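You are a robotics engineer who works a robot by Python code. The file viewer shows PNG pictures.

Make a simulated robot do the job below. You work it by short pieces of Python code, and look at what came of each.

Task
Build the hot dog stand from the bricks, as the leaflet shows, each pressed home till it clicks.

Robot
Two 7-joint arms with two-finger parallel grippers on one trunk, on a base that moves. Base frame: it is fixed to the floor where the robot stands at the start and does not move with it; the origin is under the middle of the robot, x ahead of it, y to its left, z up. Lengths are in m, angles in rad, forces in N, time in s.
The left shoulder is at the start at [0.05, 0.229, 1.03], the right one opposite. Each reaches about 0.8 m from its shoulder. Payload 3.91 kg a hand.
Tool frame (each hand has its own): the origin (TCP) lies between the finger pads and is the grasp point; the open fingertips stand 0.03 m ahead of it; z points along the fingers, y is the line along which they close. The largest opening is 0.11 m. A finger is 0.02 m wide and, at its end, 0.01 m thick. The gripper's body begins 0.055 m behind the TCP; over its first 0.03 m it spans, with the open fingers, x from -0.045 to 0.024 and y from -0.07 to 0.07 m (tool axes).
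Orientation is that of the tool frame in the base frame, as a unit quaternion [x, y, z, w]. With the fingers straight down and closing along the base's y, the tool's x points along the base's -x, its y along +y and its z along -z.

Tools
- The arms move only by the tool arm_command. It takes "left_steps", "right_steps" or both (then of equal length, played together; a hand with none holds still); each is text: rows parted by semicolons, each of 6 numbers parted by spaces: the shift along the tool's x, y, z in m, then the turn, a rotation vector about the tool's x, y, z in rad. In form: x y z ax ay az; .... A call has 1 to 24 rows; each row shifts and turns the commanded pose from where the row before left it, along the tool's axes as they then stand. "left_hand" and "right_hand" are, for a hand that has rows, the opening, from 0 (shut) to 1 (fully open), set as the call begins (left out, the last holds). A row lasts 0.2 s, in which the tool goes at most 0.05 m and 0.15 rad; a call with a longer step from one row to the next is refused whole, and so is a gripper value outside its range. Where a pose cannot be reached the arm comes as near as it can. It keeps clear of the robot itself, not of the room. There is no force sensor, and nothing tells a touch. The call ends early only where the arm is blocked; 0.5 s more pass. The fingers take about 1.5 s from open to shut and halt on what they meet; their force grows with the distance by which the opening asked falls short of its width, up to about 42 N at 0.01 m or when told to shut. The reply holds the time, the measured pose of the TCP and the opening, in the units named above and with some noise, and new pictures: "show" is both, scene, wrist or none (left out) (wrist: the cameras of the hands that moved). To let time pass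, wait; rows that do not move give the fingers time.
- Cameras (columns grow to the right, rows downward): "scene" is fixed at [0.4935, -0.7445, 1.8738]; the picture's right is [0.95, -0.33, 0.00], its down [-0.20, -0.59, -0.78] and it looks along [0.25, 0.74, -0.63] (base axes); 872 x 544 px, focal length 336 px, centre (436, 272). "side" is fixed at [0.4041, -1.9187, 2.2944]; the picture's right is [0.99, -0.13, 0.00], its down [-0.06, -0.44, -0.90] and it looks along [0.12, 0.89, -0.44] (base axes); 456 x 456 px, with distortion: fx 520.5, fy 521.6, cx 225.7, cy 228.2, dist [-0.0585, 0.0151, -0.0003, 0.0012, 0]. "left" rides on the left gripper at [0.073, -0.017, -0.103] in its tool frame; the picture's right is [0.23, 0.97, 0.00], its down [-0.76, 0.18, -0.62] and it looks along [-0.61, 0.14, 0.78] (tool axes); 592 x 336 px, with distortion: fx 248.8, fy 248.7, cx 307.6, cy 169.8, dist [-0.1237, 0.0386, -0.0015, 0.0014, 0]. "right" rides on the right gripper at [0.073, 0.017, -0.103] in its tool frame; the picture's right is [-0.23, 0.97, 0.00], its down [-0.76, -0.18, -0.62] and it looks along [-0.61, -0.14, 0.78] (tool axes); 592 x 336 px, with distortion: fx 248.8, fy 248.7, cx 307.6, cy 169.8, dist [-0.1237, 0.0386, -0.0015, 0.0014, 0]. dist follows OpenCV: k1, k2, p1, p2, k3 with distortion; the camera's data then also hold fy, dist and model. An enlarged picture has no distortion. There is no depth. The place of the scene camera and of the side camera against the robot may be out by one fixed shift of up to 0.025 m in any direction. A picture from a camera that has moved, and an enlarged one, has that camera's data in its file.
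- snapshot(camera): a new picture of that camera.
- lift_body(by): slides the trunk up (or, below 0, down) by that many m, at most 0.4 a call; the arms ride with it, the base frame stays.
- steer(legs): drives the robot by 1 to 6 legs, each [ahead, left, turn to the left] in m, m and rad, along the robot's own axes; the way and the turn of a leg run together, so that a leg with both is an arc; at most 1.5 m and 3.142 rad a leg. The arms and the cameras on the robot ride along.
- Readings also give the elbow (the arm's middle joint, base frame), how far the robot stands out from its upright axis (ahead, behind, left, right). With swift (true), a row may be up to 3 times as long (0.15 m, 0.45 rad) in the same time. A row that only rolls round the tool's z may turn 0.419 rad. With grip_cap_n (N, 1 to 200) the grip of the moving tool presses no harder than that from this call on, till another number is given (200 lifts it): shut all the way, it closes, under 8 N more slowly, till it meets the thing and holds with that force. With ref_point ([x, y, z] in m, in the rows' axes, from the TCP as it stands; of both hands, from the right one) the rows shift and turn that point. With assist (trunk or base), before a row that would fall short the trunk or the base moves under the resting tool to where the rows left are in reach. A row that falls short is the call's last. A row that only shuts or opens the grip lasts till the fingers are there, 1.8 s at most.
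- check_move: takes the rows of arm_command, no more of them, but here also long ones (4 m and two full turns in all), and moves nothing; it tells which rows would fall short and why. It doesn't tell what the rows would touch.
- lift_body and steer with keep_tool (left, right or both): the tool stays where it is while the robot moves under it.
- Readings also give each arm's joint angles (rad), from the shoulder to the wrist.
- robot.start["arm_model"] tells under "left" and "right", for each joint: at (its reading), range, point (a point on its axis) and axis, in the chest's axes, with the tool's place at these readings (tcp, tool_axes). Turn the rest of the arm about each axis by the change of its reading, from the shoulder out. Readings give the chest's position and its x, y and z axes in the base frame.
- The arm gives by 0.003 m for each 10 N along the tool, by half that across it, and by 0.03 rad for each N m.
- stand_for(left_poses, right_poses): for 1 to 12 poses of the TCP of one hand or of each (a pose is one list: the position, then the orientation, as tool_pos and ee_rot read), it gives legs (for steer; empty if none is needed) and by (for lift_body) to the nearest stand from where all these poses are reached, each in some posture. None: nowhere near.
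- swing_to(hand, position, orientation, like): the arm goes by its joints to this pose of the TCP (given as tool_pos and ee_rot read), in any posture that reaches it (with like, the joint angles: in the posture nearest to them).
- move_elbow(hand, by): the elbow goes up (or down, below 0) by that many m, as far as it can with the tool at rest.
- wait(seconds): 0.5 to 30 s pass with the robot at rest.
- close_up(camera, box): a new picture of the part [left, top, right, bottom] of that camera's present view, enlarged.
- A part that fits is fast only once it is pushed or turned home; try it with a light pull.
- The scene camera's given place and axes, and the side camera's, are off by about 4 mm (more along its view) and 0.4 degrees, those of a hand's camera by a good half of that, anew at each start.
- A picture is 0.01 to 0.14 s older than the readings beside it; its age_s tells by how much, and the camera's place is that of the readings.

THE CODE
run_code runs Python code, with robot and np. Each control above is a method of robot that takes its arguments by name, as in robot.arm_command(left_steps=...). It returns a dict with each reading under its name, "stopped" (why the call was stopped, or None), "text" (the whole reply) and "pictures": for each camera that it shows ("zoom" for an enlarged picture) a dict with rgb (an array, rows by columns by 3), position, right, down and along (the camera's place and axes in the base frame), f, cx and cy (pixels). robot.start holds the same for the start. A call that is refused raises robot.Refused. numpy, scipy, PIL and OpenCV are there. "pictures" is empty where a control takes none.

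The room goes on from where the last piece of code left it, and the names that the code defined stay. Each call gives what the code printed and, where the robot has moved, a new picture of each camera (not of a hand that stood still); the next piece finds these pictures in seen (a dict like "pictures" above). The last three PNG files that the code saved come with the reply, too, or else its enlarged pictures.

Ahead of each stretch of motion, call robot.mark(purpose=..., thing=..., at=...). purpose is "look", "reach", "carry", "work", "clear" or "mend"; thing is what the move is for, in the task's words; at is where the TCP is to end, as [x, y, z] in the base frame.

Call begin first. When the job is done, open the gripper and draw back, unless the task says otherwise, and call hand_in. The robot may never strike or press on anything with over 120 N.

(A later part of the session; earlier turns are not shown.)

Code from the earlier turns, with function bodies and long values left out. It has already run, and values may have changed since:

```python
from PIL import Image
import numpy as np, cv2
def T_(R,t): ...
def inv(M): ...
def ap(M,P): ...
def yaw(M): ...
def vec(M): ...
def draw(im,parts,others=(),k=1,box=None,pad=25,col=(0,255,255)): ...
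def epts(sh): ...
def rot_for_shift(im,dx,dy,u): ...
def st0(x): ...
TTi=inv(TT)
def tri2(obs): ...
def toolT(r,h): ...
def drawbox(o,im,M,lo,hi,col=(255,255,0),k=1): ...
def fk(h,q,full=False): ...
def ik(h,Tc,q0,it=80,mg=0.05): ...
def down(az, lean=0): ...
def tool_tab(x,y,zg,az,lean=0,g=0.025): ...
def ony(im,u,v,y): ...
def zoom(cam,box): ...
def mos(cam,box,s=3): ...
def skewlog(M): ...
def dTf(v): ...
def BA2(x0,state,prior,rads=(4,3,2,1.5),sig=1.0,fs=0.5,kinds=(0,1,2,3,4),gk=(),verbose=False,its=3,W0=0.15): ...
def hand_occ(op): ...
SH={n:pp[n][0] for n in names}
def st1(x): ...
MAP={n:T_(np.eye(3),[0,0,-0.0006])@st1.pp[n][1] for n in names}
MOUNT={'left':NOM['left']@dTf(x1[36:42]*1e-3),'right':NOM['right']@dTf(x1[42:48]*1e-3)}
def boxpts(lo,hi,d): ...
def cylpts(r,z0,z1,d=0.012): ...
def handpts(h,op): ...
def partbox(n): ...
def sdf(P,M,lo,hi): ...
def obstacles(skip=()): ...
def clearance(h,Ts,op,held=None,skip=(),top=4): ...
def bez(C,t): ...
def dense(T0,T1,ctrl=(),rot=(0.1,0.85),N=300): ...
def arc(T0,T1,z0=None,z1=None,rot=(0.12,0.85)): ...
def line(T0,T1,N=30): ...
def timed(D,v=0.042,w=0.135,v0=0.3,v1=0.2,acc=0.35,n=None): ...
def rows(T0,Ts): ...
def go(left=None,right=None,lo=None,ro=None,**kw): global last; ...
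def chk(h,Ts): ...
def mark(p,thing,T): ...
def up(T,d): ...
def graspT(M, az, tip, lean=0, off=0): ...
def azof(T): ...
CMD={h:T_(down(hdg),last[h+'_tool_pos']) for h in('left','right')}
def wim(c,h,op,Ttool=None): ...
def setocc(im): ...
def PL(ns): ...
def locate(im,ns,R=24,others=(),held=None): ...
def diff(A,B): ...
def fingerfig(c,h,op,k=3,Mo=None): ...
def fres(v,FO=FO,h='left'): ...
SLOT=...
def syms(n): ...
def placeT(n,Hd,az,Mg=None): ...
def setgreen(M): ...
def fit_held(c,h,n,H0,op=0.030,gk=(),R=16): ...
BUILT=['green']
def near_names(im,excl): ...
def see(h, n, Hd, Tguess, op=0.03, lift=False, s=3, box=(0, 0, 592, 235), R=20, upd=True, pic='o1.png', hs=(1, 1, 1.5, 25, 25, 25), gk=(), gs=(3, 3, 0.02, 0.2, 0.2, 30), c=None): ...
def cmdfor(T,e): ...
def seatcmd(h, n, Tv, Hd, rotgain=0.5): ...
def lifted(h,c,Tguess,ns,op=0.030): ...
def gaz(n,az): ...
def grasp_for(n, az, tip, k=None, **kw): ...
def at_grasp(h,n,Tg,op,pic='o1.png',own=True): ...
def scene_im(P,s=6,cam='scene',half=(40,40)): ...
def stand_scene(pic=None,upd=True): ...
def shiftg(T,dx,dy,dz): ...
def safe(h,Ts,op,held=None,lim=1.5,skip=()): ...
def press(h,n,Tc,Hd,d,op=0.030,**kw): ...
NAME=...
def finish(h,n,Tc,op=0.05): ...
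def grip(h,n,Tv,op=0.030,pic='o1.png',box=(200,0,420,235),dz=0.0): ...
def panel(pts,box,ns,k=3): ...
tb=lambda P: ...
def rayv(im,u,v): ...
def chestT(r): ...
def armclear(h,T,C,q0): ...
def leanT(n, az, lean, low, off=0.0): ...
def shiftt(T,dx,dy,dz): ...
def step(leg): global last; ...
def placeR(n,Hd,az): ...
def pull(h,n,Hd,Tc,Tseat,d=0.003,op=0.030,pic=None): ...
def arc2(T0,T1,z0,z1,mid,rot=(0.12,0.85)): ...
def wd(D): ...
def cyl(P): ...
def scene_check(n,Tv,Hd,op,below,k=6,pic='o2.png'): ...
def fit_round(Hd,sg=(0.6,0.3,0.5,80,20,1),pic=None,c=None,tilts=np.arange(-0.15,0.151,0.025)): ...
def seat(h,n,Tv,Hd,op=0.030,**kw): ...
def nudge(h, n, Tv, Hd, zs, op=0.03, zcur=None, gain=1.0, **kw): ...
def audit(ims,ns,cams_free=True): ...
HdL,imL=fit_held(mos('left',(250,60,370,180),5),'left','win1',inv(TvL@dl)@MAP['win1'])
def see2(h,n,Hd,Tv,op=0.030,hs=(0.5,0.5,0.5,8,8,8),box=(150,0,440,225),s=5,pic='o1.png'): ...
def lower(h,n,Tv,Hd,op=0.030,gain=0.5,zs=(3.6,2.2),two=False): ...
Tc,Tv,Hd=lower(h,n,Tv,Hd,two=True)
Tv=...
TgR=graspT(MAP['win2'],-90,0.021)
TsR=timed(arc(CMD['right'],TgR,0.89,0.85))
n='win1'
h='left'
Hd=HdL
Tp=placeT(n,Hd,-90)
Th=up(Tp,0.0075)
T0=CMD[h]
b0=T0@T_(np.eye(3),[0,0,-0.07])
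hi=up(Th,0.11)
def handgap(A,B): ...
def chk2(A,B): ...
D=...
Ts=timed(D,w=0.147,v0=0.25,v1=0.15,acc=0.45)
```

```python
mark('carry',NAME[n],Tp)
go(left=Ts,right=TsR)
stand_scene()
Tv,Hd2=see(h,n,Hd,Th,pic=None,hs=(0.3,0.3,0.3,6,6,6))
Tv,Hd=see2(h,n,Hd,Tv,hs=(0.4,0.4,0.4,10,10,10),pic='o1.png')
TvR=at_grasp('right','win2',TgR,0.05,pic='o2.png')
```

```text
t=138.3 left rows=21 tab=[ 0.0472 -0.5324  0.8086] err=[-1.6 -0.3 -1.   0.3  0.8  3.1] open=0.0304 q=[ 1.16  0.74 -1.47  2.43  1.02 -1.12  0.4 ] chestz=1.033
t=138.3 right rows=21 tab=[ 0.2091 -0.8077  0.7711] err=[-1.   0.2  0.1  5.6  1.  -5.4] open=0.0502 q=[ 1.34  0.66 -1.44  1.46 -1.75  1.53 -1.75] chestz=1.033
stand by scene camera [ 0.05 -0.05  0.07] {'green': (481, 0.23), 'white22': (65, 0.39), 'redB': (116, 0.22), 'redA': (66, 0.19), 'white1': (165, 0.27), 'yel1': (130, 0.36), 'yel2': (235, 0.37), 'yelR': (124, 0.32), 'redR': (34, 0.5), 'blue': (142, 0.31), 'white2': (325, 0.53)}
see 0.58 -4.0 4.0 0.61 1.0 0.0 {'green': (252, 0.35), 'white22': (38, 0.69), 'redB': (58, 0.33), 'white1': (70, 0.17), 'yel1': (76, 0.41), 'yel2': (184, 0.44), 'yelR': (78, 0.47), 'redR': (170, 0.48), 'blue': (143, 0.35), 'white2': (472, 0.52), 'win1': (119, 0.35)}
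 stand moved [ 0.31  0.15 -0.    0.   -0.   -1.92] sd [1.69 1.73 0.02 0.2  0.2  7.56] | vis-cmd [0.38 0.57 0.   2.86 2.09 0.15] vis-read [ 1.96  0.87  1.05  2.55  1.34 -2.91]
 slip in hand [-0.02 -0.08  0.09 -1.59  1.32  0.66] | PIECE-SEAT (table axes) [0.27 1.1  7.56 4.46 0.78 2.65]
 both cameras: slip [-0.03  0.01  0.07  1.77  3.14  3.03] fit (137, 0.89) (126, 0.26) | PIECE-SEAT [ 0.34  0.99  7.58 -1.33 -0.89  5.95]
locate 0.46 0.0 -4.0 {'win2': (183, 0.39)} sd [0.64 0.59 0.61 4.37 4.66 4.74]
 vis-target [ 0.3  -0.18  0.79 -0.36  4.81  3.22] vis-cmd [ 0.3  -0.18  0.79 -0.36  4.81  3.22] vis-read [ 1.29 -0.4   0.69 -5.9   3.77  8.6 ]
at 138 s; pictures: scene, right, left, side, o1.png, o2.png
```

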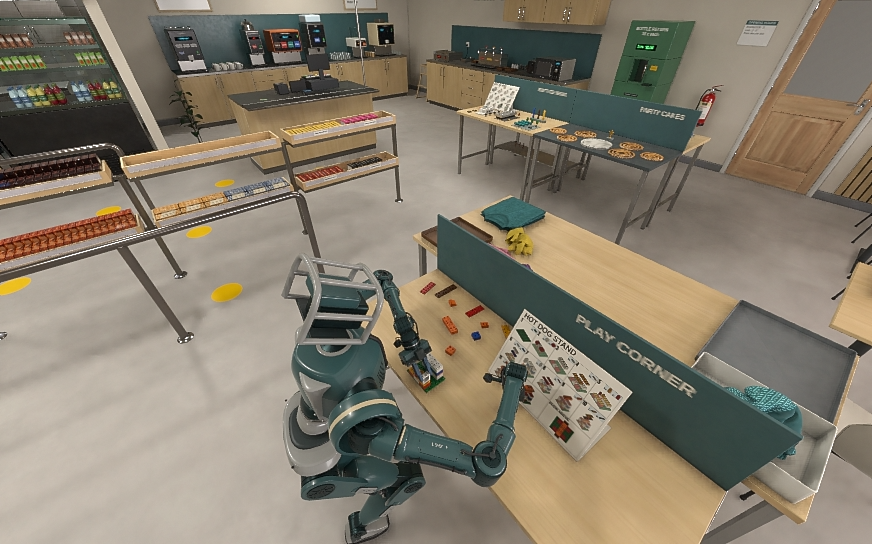

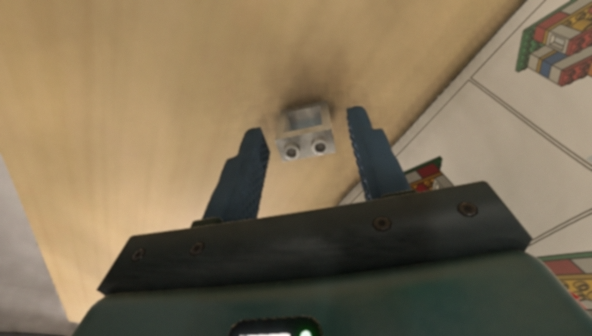

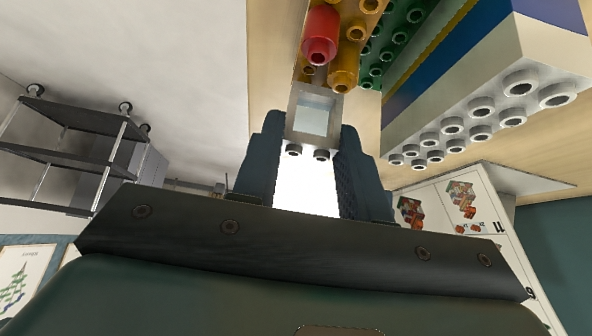

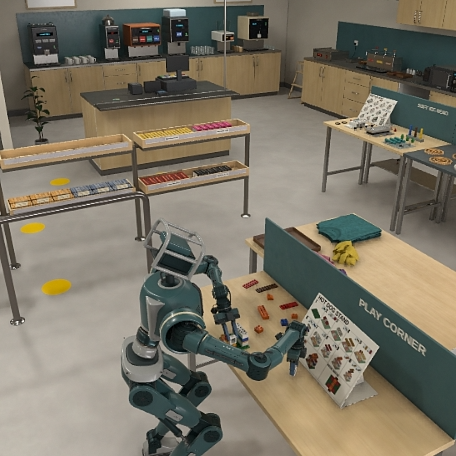

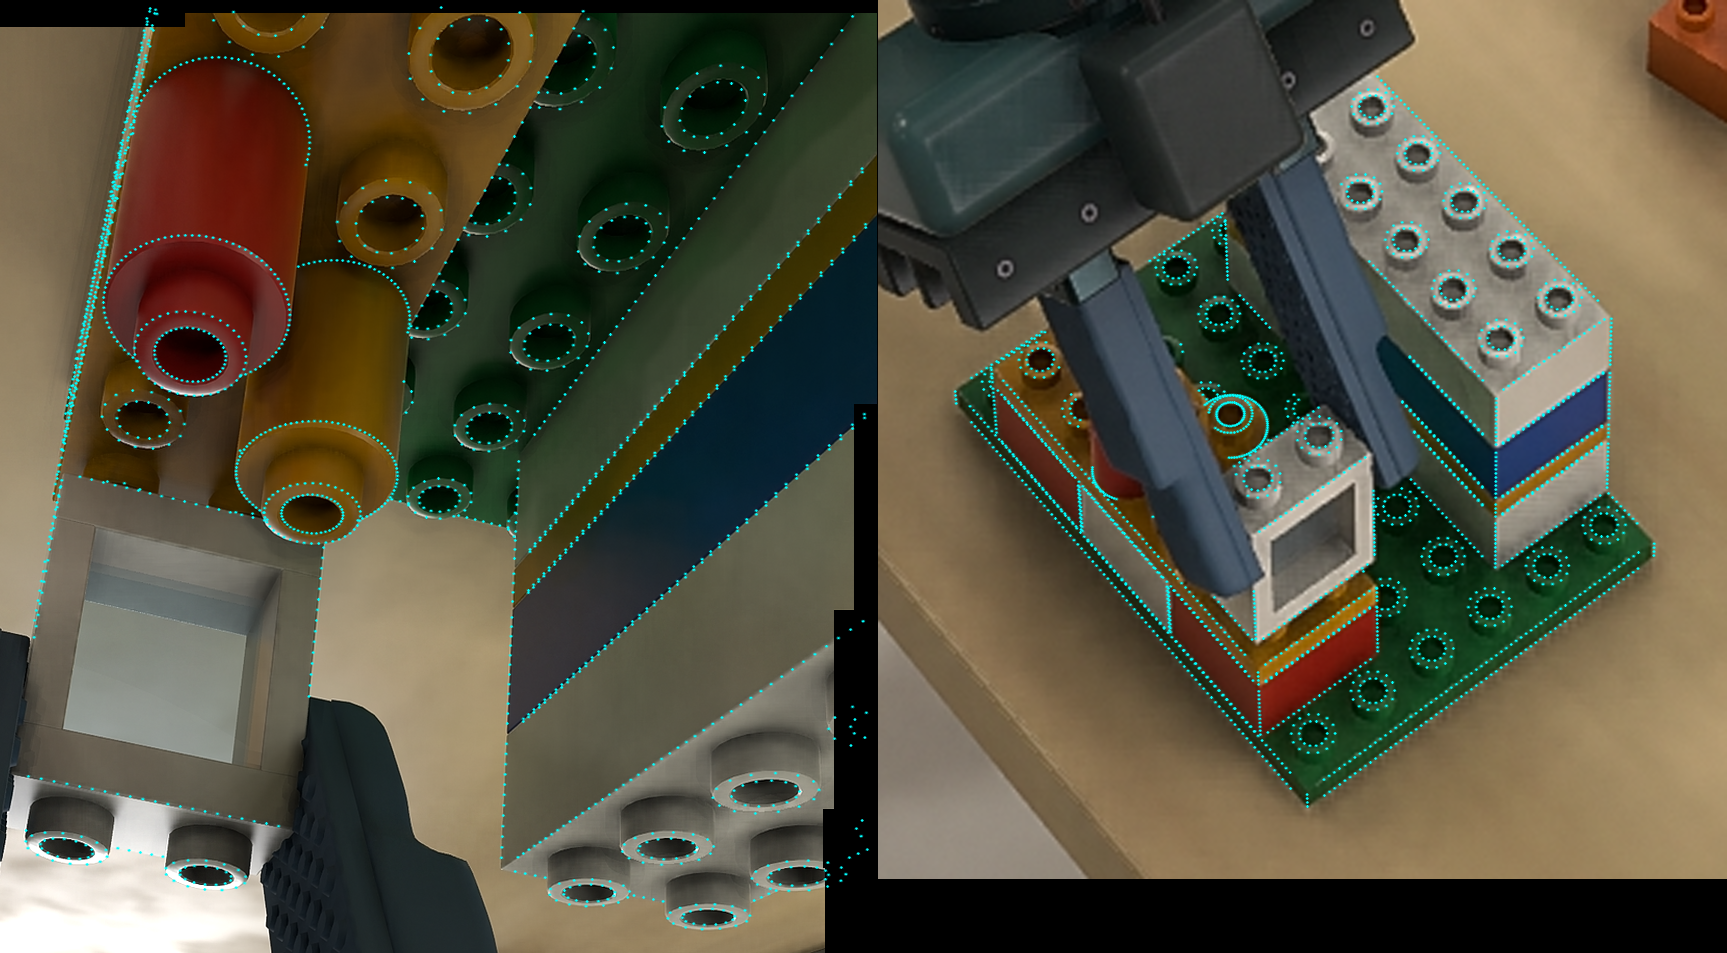

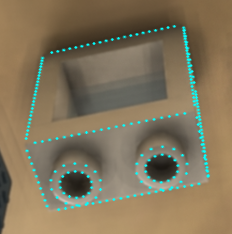

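```python
import inspect
r=robot.snapshot(camera='scene');Image.fromarray(r['pictures']['scene']['rgb']).save('s.png')
r=robot.snapshot(camera='left');Image.fromarray(r['pictures']['left']['rgb']).save('l.png')
Tv,Hd=see2(h,n,Hd,Tv,hs=(0.3,0.3,0.3,5,5,5),pic='o1.png')
print(see.e)
```

```text
both cameras: slip [-0.02  0.01  0.01  0.31  0.79  0.73] fit (138, 0.89) (126, 0.25) | PIECE-SEAT [ 0.36  0.98  7.59 -1.78 -1.68  6.69]
[ 0.36  0.98  7.59 -1.78 -1.68  6.69]
at 138 s; pictures: s.png, l.png, o1.png
```

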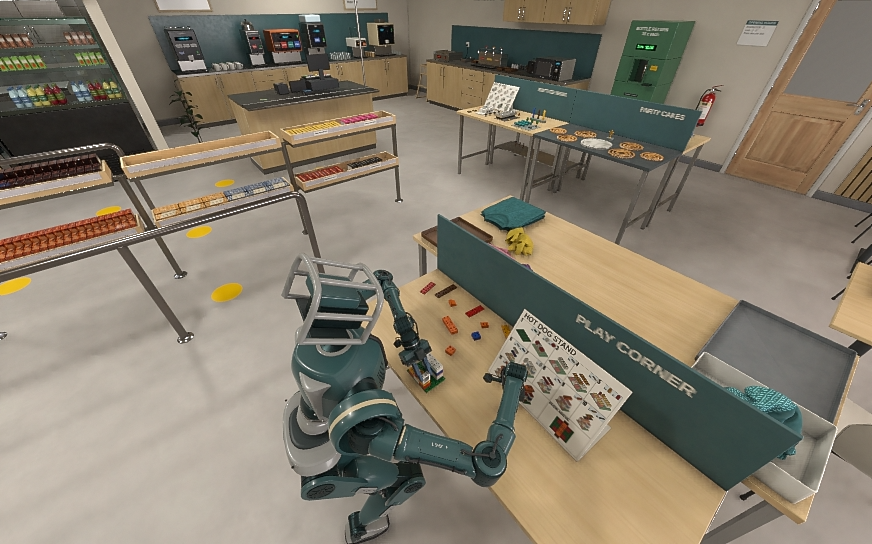

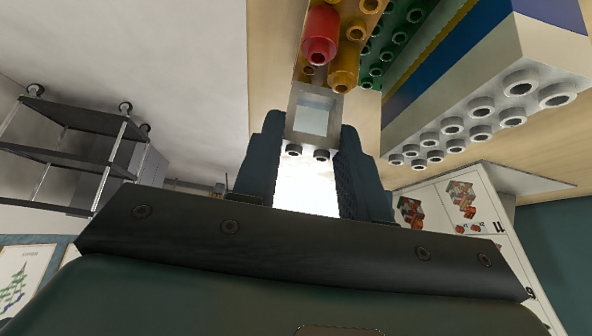

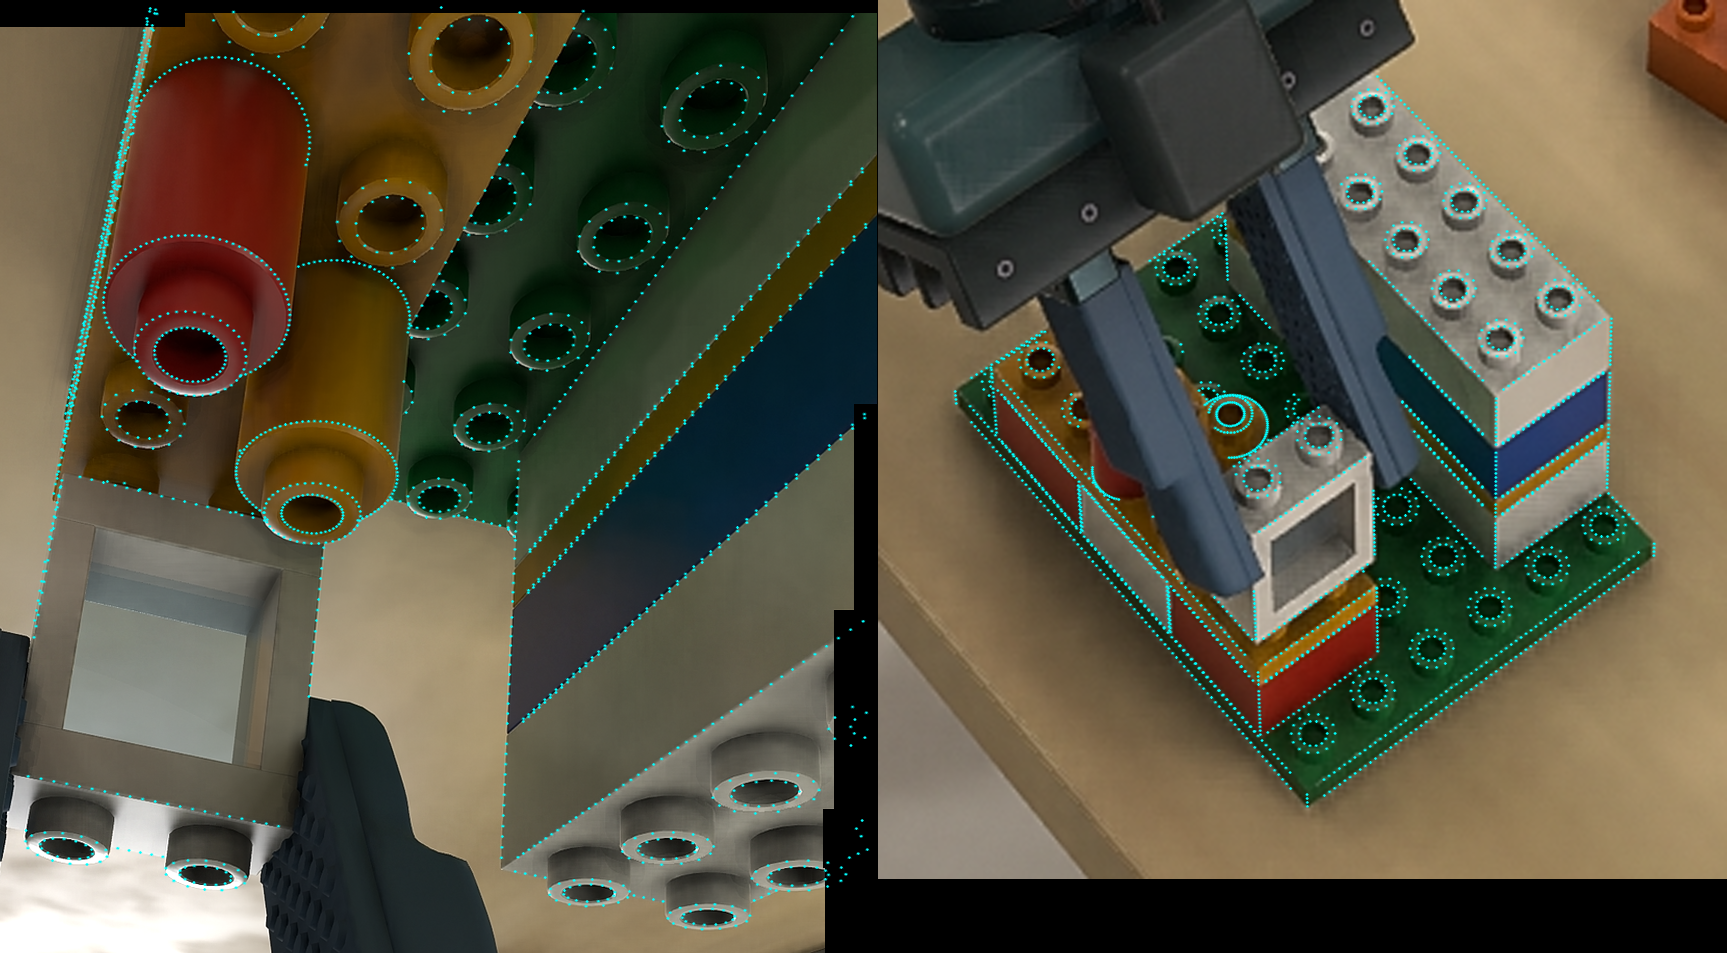

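```python
mark('work',NAME[n],Tp)
Tc,Tv,Hd=nudge(h,n,Tv,Hd,[6.5,5.2],pic=None)
Tv,Hd=see2(h,n,Hd,Tv,hs=(0.3,0.3,0.3,5,5,5),pic='o1.png')
print(see.e)
```

```text
t=139.1 left rows=2 tab=[ 0.0473 -0.5319  0.8066] err=[-1.1  1.1 -0.7  2.4  2.4 -1. ] open=0.0304 q=[ 1.16  0.74 -1.47  2.42  1.02 -1.12  0.38] chestz=1.0329
see 0.59 0.0 -6.0 0.61 1.0 0.0 {'green': (224, 0.32), 'white22': (40, 0.61), 'redB': (45, 0.52), 'white1': (66, 0.15), 'yel1': (74, 0.41), 'yel2': (181, 0.39), 'yelR': (81, 0.57), 'redR': (164, 0.49), 'blue': (138, 0.37), 'white2': (457, 0.48), 'win1': (124, 0.4)}
 stand moved [-0.37 -0.11  0.   -0.   -0.    1.89] sd [1.68 1.73 0.02 0.2  0.2  7.57] | vis-cmd [ 0.84  0.21  0.47  3.54  2.4  -1.78] vis-read [ 1.92 -0.94  1.13  1.14  0.01 -0.8 ]
 slip in hand [-0.06 -0.04  0.04 -1.14  0.28  0.66] | PIECE-SEAT (table axes) [ 0.45 -0.56  5.65  2.62 -1.82 -1.42]
 both cameras: slip [ 0.04  0.03 -0.04  0.05  0.75  0.67] fit (138, 0.88) (125, 0.24) | PIECE-SEAT [ 0.45 -0.64  5.66 -0.12 -2.34 -0.37]
[ 0.45 -0.64  5.66 -0.12 -2.34 -0.37]
at 139 s; pictures: scene, side, o1.png
```

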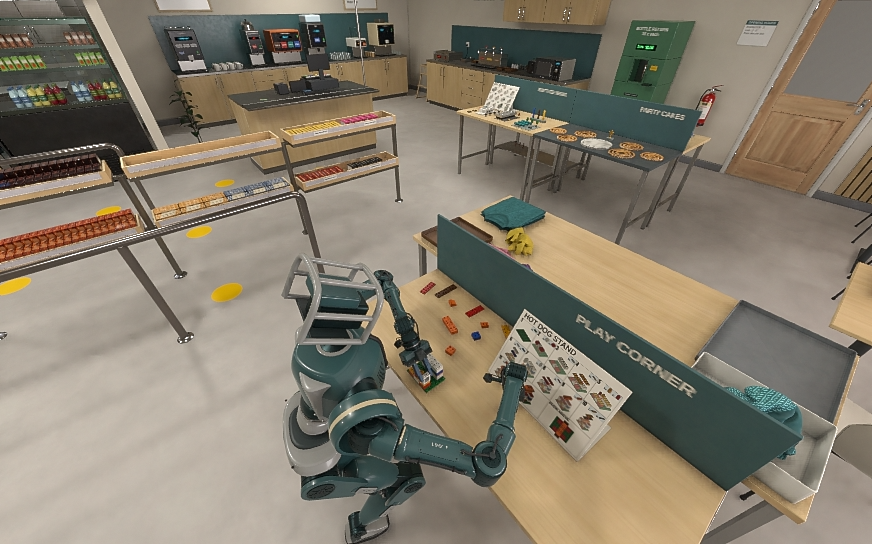

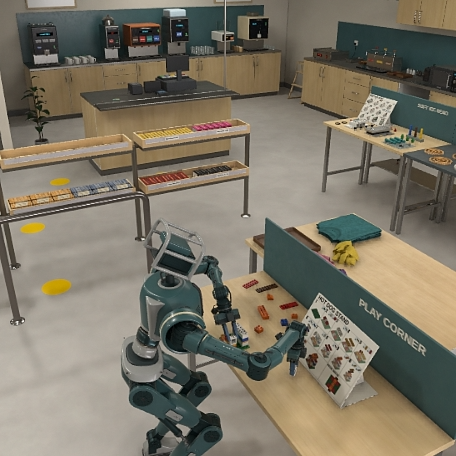

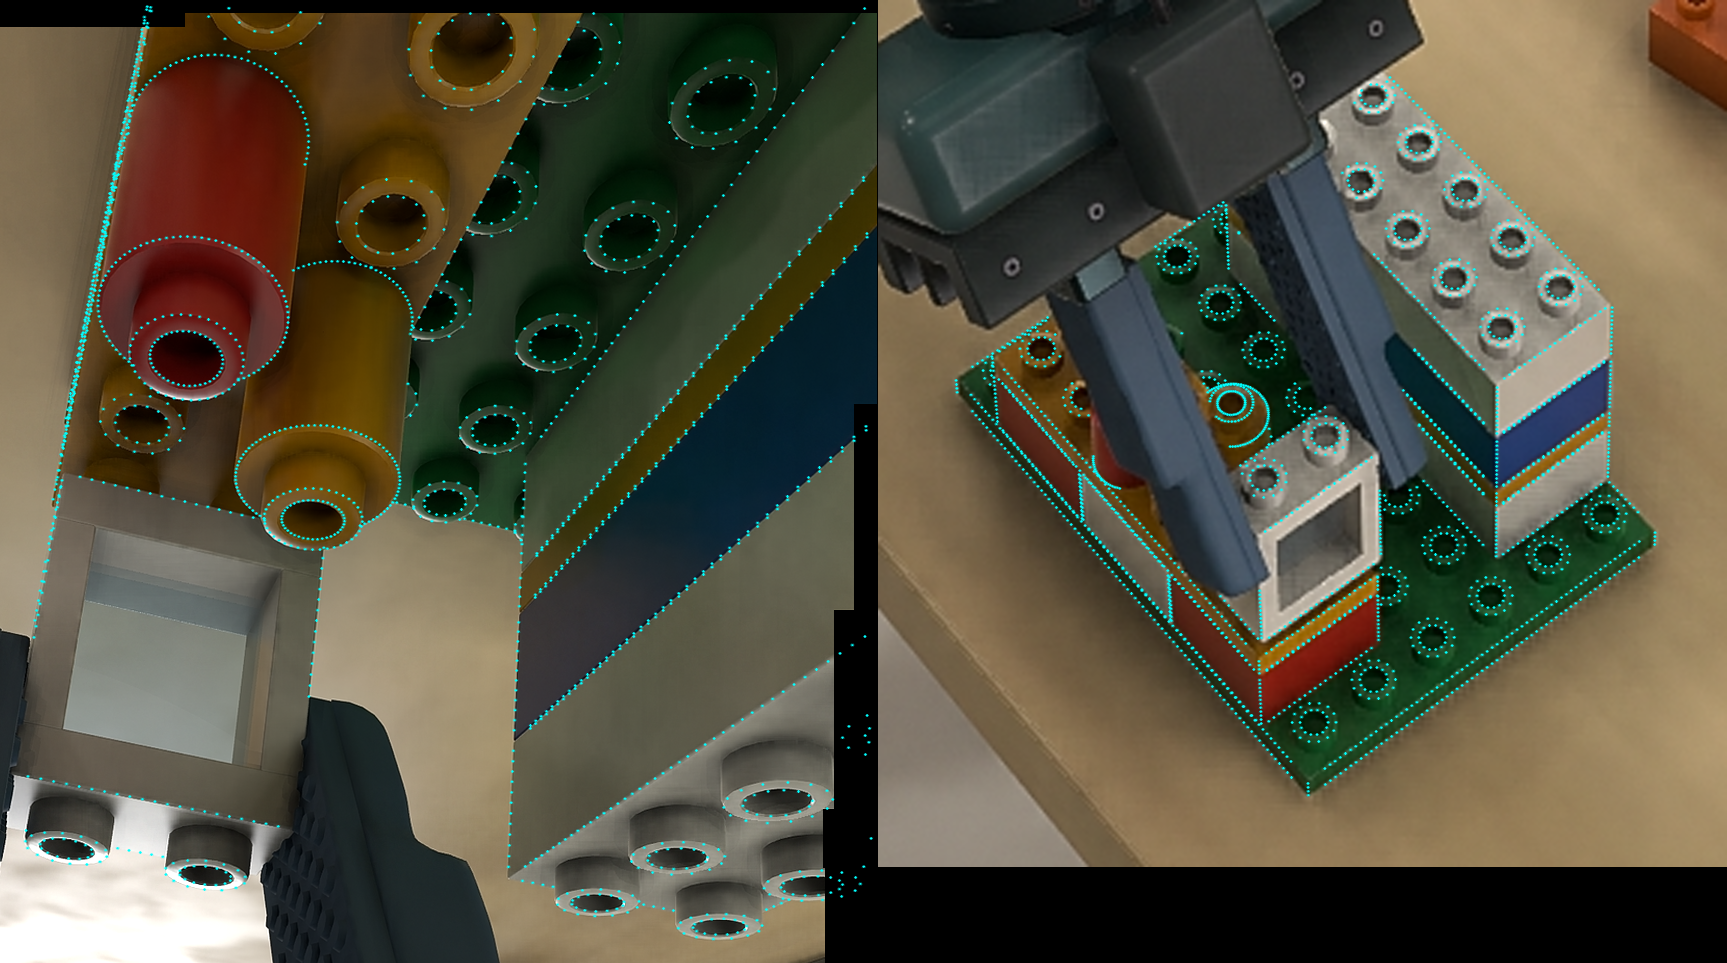

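```python
Tc,Tv,Hd=lower(h,n,Tv,Hd,gain=0.8,zs=(4.8,3.6,2.4),two=True)
print(see.e)
```

```text
t=140.0 left rows=3 tab=[ 0.0471 -0.5322  0.8058] err=[-0.9  0.4  1.8 -1.5  1.3 -2.4] open=0.0304 q=[ 1.15  0.75 -1.48  2.42  1.01 -1.1   0.38] chestz=1.033
see 0.64 0.0 2.0 0.6 0.0 0.0 {'green': (256, 0.36), 'white22': (40, 0.66), 'redB': (54, 0.44), 'white1': (68, 0.18), 'yel1': (77, 0.34), 'yel2': (194, 0.44), 'yelR': (79, 0.52), 'redR': (145, 0.51), 'blue': (140, 0.34), 'white2': (455, 0.51), 'win1': (117, 0.35)}
 stand moved [ 0.06  0.13  0.   -0.    0.   -0.2 ] sd [1.68 1.73 0.02 0.2  0.2  7.56] | vis-cmd [ 0.89  0.47  1.18 -0.51  2.51 -1.09] vis-read [ 1.81  0.08 -0.62  0.97  1.26  1.27]
 slip in hand [-0.05 -0.02  0.03 -0.75 -0.26  0.32] | PIECE-SEAT (table axes) [ 0.03  0.05  3.15 -0.74 -2.18  0.47]
 both cameras: slip [-0.06 -0.01  0.01 -0.14  1.56  0.15] fit (130, 0.85) (127, 0.2) | PIECE-SEAT [ 0.08  0.03  3.17 -3.89 -4.09  0.73]
[ 0.08  0.03  3.17 -3.89 -4.09  0.73]
at 140 s; pictures: scene, side, 1393_zoom.png, 1394_zoom.png, 1395_zoom.png
```

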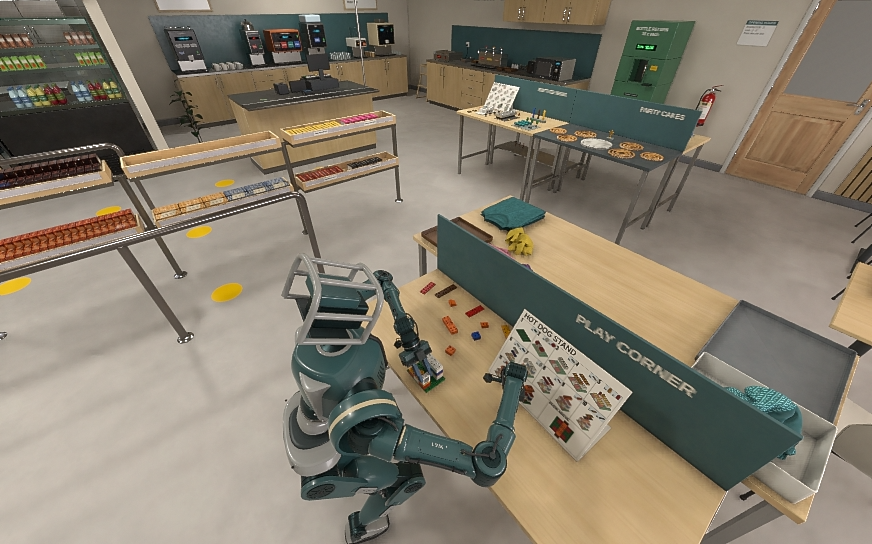

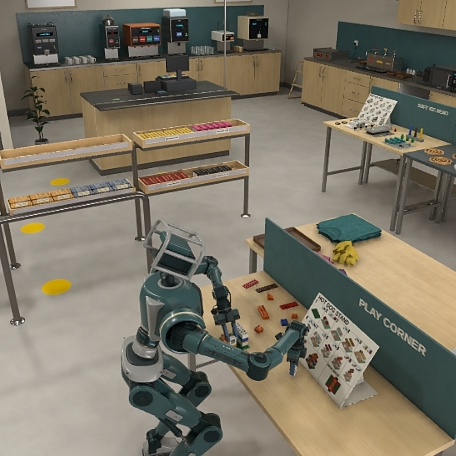

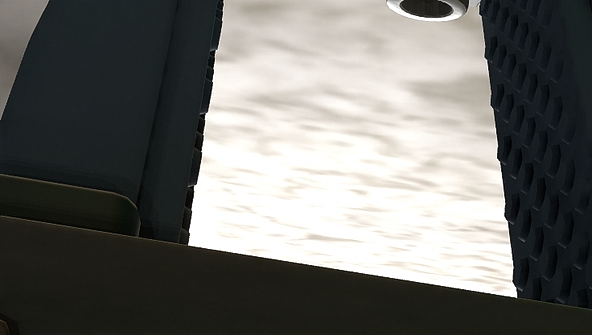

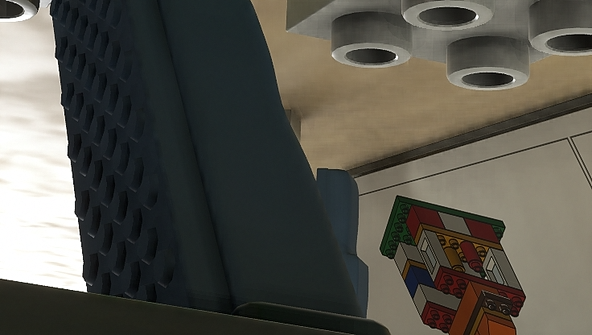

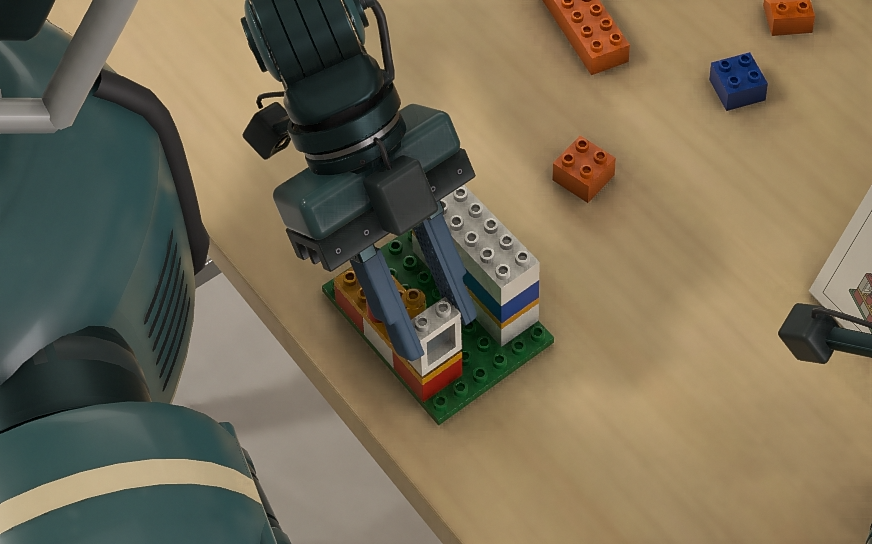

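```python
Tv,Hd=press(h,n,Tc,Hd,0.0042,pic=None)
Tv,Hd=see2(h,n,Hd,Tv,hs=(0.4,0.4,0.4,8,8,8),pic='o1.png')
print(see.e)
```

```text
t=140.6 left rows=2 tab=[ 0.0459 -0.5316  0.8008] err=[-2.1  0.9  3.4 -3.5 -0.2 -3.1] open=0.0304 q=[ 1.14  0.75 -1.48  2.42  1.   -1.1   0.38] chestz=1.0331
see 0.63 0.0 2.0 0.58 1.0 0.0 {'green': (261, 0.36), 'white22': (39, 0.7), 'redB': (50, 0.58), 'white1': (70, 0.19), 'yel1': (83, 0.34), 'yel2': (189, 0.44), 'yelR': (82, 0.5), 'redR': (149, 0.45), 'blue': (141, 0.34), 'white2': (456, 0.51), 'win1': (111, 0.32)}
 stand moved [ 0.11  0.26  0.   -0.    0.   -0.76] sd [1.68 1.73 0.02 0.2  0.2  7.56] | vis-cmd [ 1.06  0.41  4.87 -1.45  1.94 -1.48] vis-read [ 3.17 -0.52  1.46  2.08  2.14  1.64]
 slip in hand [-0.07 -0.08  0.04 -1.99 -0.18  3.18] | PIECE-SEAT (table axes) [ 0.07  0.09  0.26 -0.29 -4.38  3.87]
 both cameras: slip [ 0.01  0.11 -0.03  1.09  1.86  1.18] fit (122, 0.69) (125, 0.33) | PIECE-SEAT [ 0.1  -0.02  0.27 -3.63 -6.58  5.43]
[ 0.1  -0.02  0.27 -3.63 -6.58  5.43]
at 141 s; pictures: scene, side, o1.png
```

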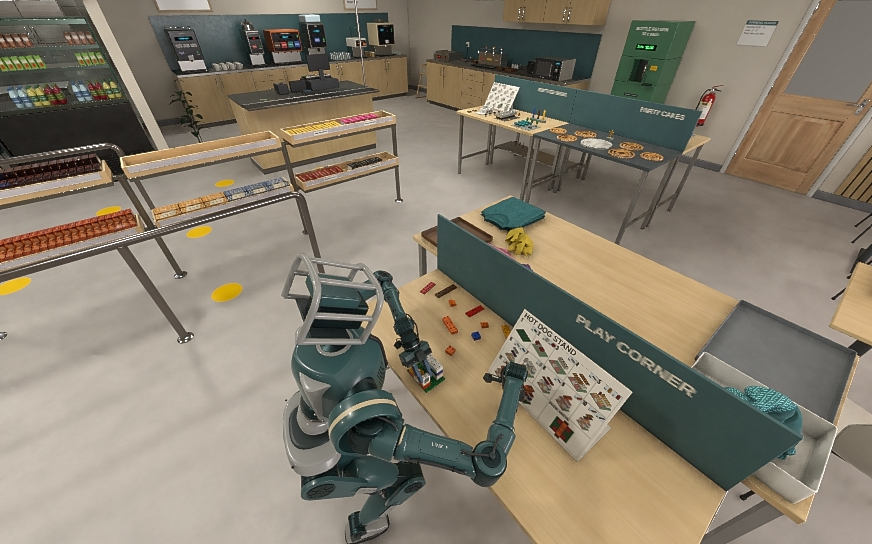

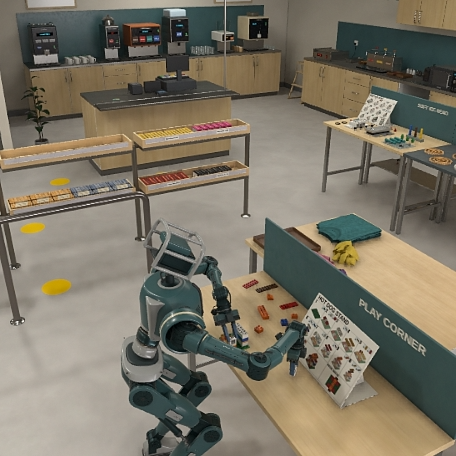

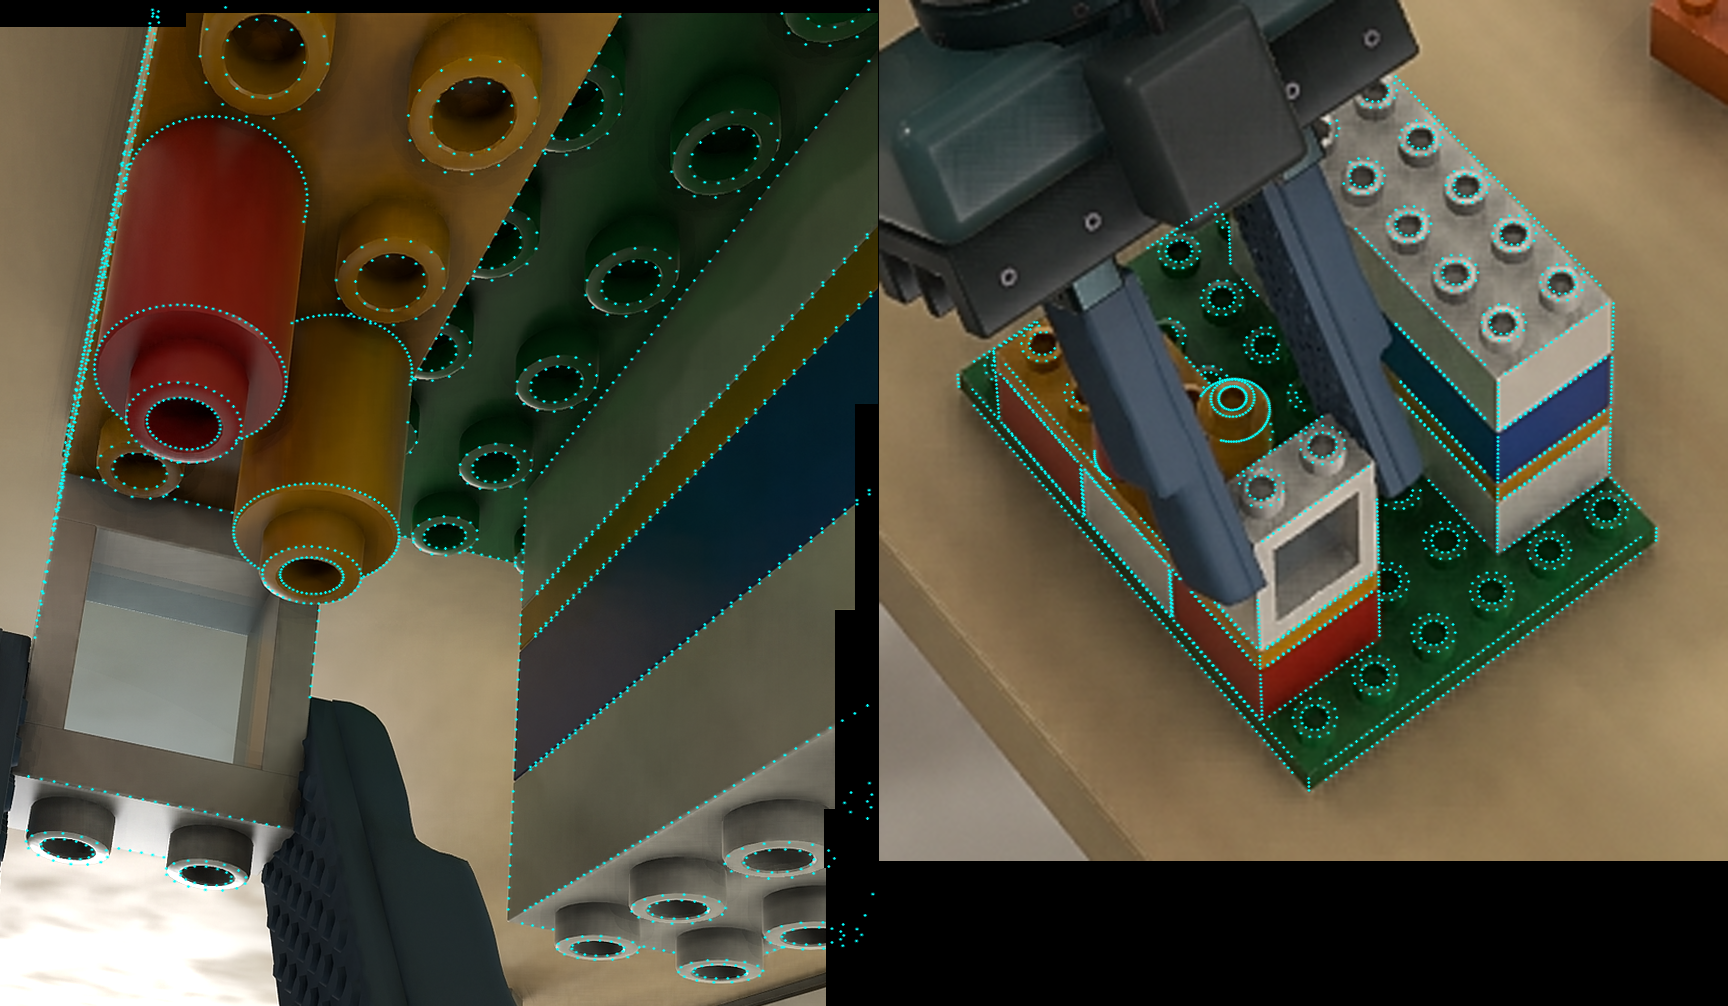

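```python
Tv,Hd=press(h,n,Tc,Hd,0.0058,pic=None)
Tv,Hd=see2(h,n,Hd,Tv,hs=(0.4,0.4,0.4,8,8,8),pic=None)
print(see.e)
Tseat=Tv.copy()
e=pull(h,n,Hd,Tc,Tseat,d=0.0025,pic='o1.png');print(pull.ok,pull.rise)
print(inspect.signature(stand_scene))
```

```text
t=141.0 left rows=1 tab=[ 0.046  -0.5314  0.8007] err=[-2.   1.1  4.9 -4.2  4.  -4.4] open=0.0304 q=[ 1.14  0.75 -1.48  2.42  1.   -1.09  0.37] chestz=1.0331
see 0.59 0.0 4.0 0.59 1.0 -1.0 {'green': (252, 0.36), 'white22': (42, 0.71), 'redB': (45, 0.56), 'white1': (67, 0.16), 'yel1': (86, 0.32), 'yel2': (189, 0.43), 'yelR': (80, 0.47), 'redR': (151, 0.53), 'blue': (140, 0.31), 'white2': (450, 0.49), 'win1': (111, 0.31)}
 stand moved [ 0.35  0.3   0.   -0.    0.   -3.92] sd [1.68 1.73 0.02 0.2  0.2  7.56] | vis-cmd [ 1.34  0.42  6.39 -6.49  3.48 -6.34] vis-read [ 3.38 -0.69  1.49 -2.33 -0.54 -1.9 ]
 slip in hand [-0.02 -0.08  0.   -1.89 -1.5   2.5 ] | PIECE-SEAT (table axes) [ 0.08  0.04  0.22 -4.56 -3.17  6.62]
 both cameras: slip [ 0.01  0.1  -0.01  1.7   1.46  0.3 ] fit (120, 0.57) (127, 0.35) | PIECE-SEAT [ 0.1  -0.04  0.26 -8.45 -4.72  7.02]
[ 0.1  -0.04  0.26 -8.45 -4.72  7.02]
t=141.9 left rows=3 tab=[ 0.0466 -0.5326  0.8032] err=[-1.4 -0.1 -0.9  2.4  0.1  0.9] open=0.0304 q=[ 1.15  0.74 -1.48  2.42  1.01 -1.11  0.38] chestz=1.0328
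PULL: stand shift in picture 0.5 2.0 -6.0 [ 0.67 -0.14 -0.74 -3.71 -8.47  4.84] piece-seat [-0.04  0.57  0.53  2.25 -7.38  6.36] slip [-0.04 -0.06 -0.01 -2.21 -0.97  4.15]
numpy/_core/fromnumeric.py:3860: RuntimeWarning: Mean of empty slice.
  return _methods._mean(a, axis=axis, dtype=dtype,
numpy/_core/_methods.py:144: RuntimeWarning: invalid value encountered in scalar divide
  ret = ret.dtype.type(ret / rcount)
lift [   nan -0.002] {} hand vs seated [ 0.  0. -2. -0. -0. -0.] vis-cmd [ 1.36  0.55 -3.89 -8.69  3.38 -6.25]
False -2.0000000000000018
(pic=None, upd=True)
at 142 s; pictures: scene, side, o1.png
```

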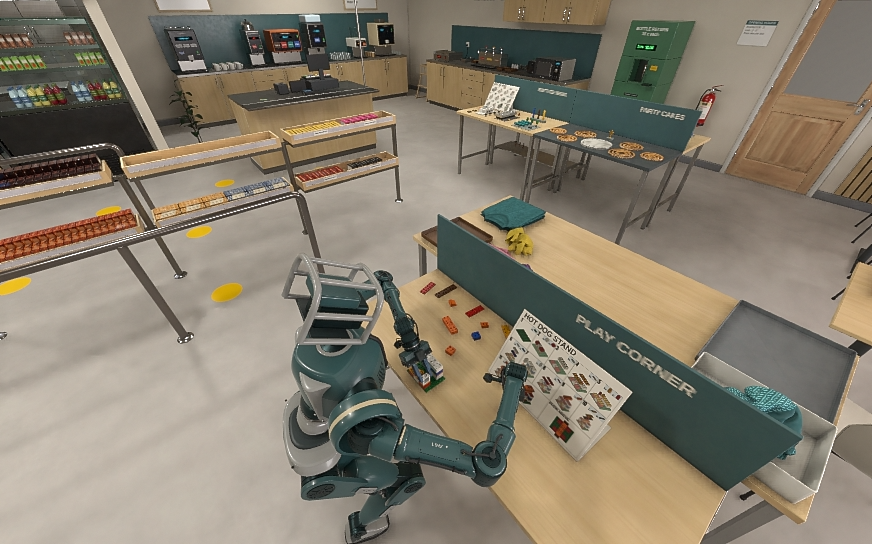

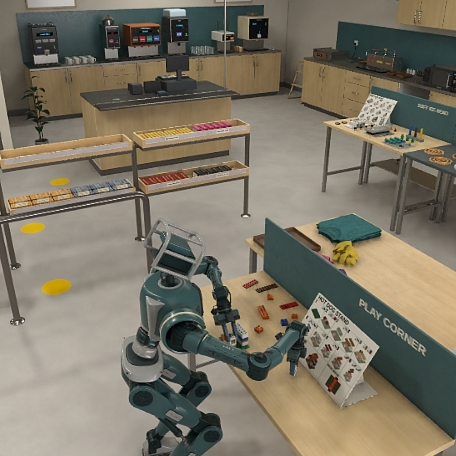

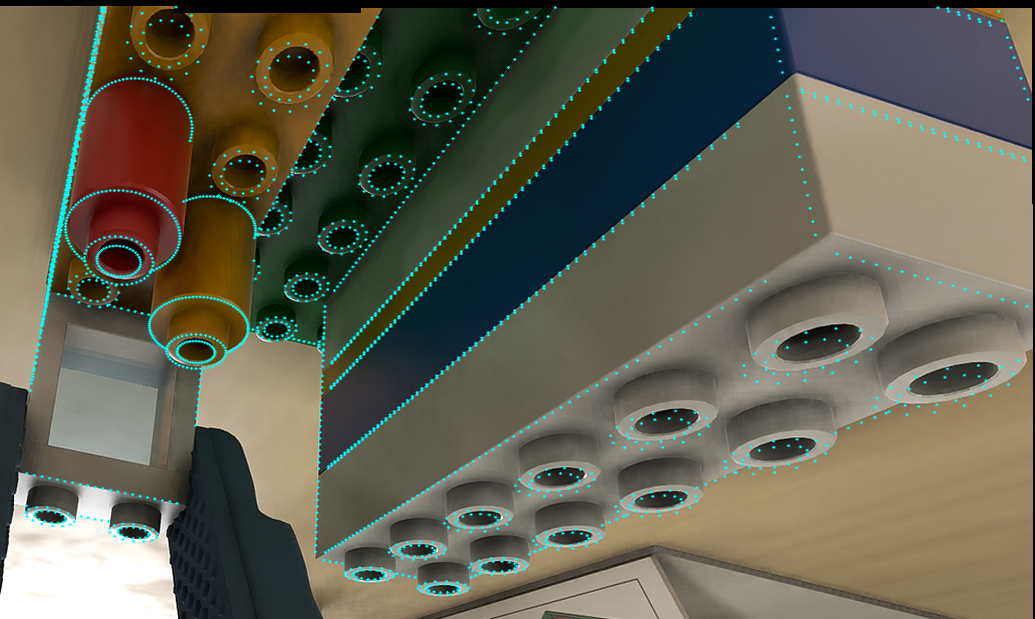

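```python
c=mos(h,(0,0,592,235),3);im=wim(c,h,0.030,Tseat);Hc=inv(MOUNT[h])@Hd;T0=im.T.copy()
f_=lambda x:[(im,T0,[(SH[b],MAP['green']@dTf(x[:6]*1e-3)@SLOT[b]) for b in BUILT]+[(SH[n],T0@Hc@dTf(x[6:]*1e-3))],[])]
x,cov=BA2(np.zeros(12),f_,lambda x:x/np.array([3,3,3,40,40,40,.3,.3,.3,10,10,10]),rads=(20,16,12,10,8,6,4,3,2,1.5))
g=MAP['green']@dTf(x[:6]*1e-3);e=diff(T0@Hc@dTf(x[6:]*1e-3),g@SLOT[n]);print(np.round(x,2),e)
Image.fromarray(draw(im,[(SH[b],g@SLOT[b]) for b in BUILT]+[(SH[n],T0@Hc@dTf(x[6:]*1e-3))])).save('o1.png')
r=robot.close_up(camera='scene',box=[400,355,460,395]);Image.fromarray(r['pictures']['zoom']['rgb']).save('o2.png')
```

```text
[  0.88  -0.04  -1.07  -3.42 -24.2   -0.84  -0.03  -0.03  -0.01  -1.09  -1.14   2.2 ] [ 0.09  0.06  0.25 16.84 -6.82 10.11]
at 142 s; pictures: o1.png, o2.png
```

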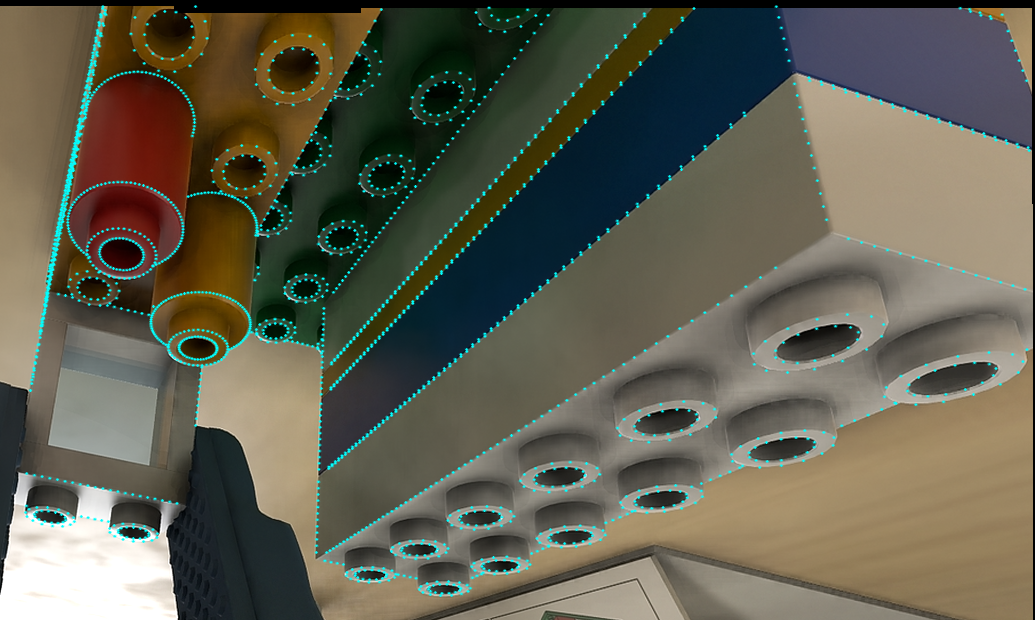

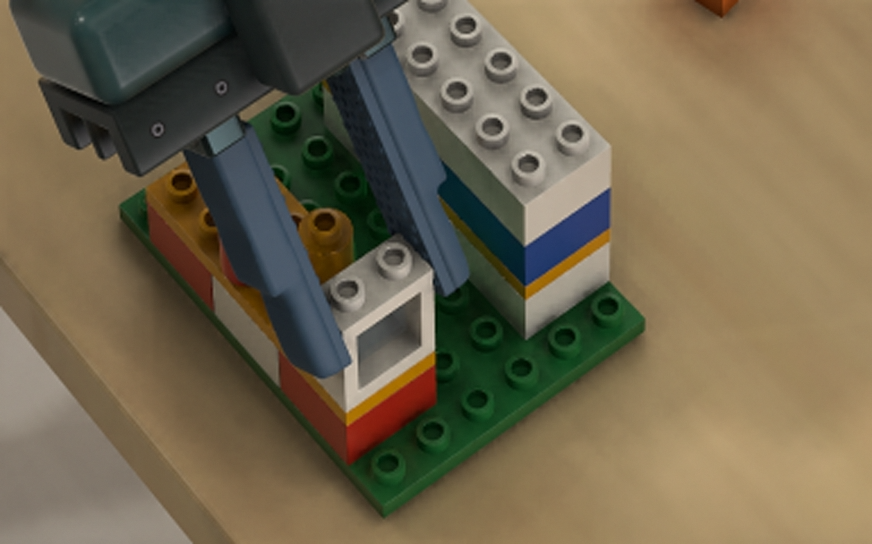

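```python
go(left=[up(Tc,0.0)])
BUILT.append(n);setgreen(MAP['green'])
mark('reach',NAME['win2'],CMD['right'])
go(left=[CMD['left']],right=[CMD['right']],lo=0.046,ro=0.0)
c=mos('right',(200,0,420,235),4);H0=inv(TvR)@MAP['win2']
HdR,im=fit_held(c,'right','win2',H0,0.030);print(' vs before grip',np.round(vec(inv(H0)@HdR)*1e3,2))
Image.fromarray(draw(im,[(SH['win2'],HdR)],pad=60)).save('o1.png')
stand_scene('o2.png')
```

```text
t=142.9 left rows=1 tab=[ 0.0479 -0.5326  0.8014] err=[-0.1 -0.1 -0.2  0.7  0.5 -3.3] open=0.0304 q=[ 1.14  0.74 -1.48  2.42  1.   -1.1   0.38] chestz=1.033
t=143.8 left rows=1 tab=[ 0.0471 -0.5303  0.7996] err=[-1.   2.2 -2.   0.7  0.5 -3.3] open=0.0454 q=[ 1.14  0.75 -1.48  2.42  1.   -1.1   0.38] chestz=1.0329
t=143.8 right rows=1 tab=[ 0.2091 -0.8077  0.771 ] err=[-1.   0.1  0.   5.6  1.  -5.4] open=0.0307 q=[ 1.34  0.66 -1.44  1.46 -1.75  1.53 -1.75] chestz=1.0329
held win2 0.54 0.0 0.0 {(0, 0): (129, 0.3)} pos [ 0.25  0.14 51.41] zaxis [    4.6    -4.  -1000. ] xaxis [  -2.4 1000.    -4. ] sd [0.14 0.26 0.57 4.23 4.22 7.09]
 vs before grip [ 0.05  0.06  0.38 -1.75 -0.16  0.82]
stand by scene camera [-1.07 -0.69  2.78] {'green': (478, 0.23), 'white22': (28, 0.3), 'redB': (96, 0.28), 'redA': (61, 0.22), 'white1': (166, 0.24), 'yel1': (131, 0.36), 'yel2': (175, 0.25), 'yelR': (117, 0.43), 'redR': (16, 0.42), 'blue': (141, 0.24), 'white2': (312, 0.47), 'win1': (182, 0.28)}
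at 144 s; pictures: scene, right, left, side, o1.png, o2.png
```

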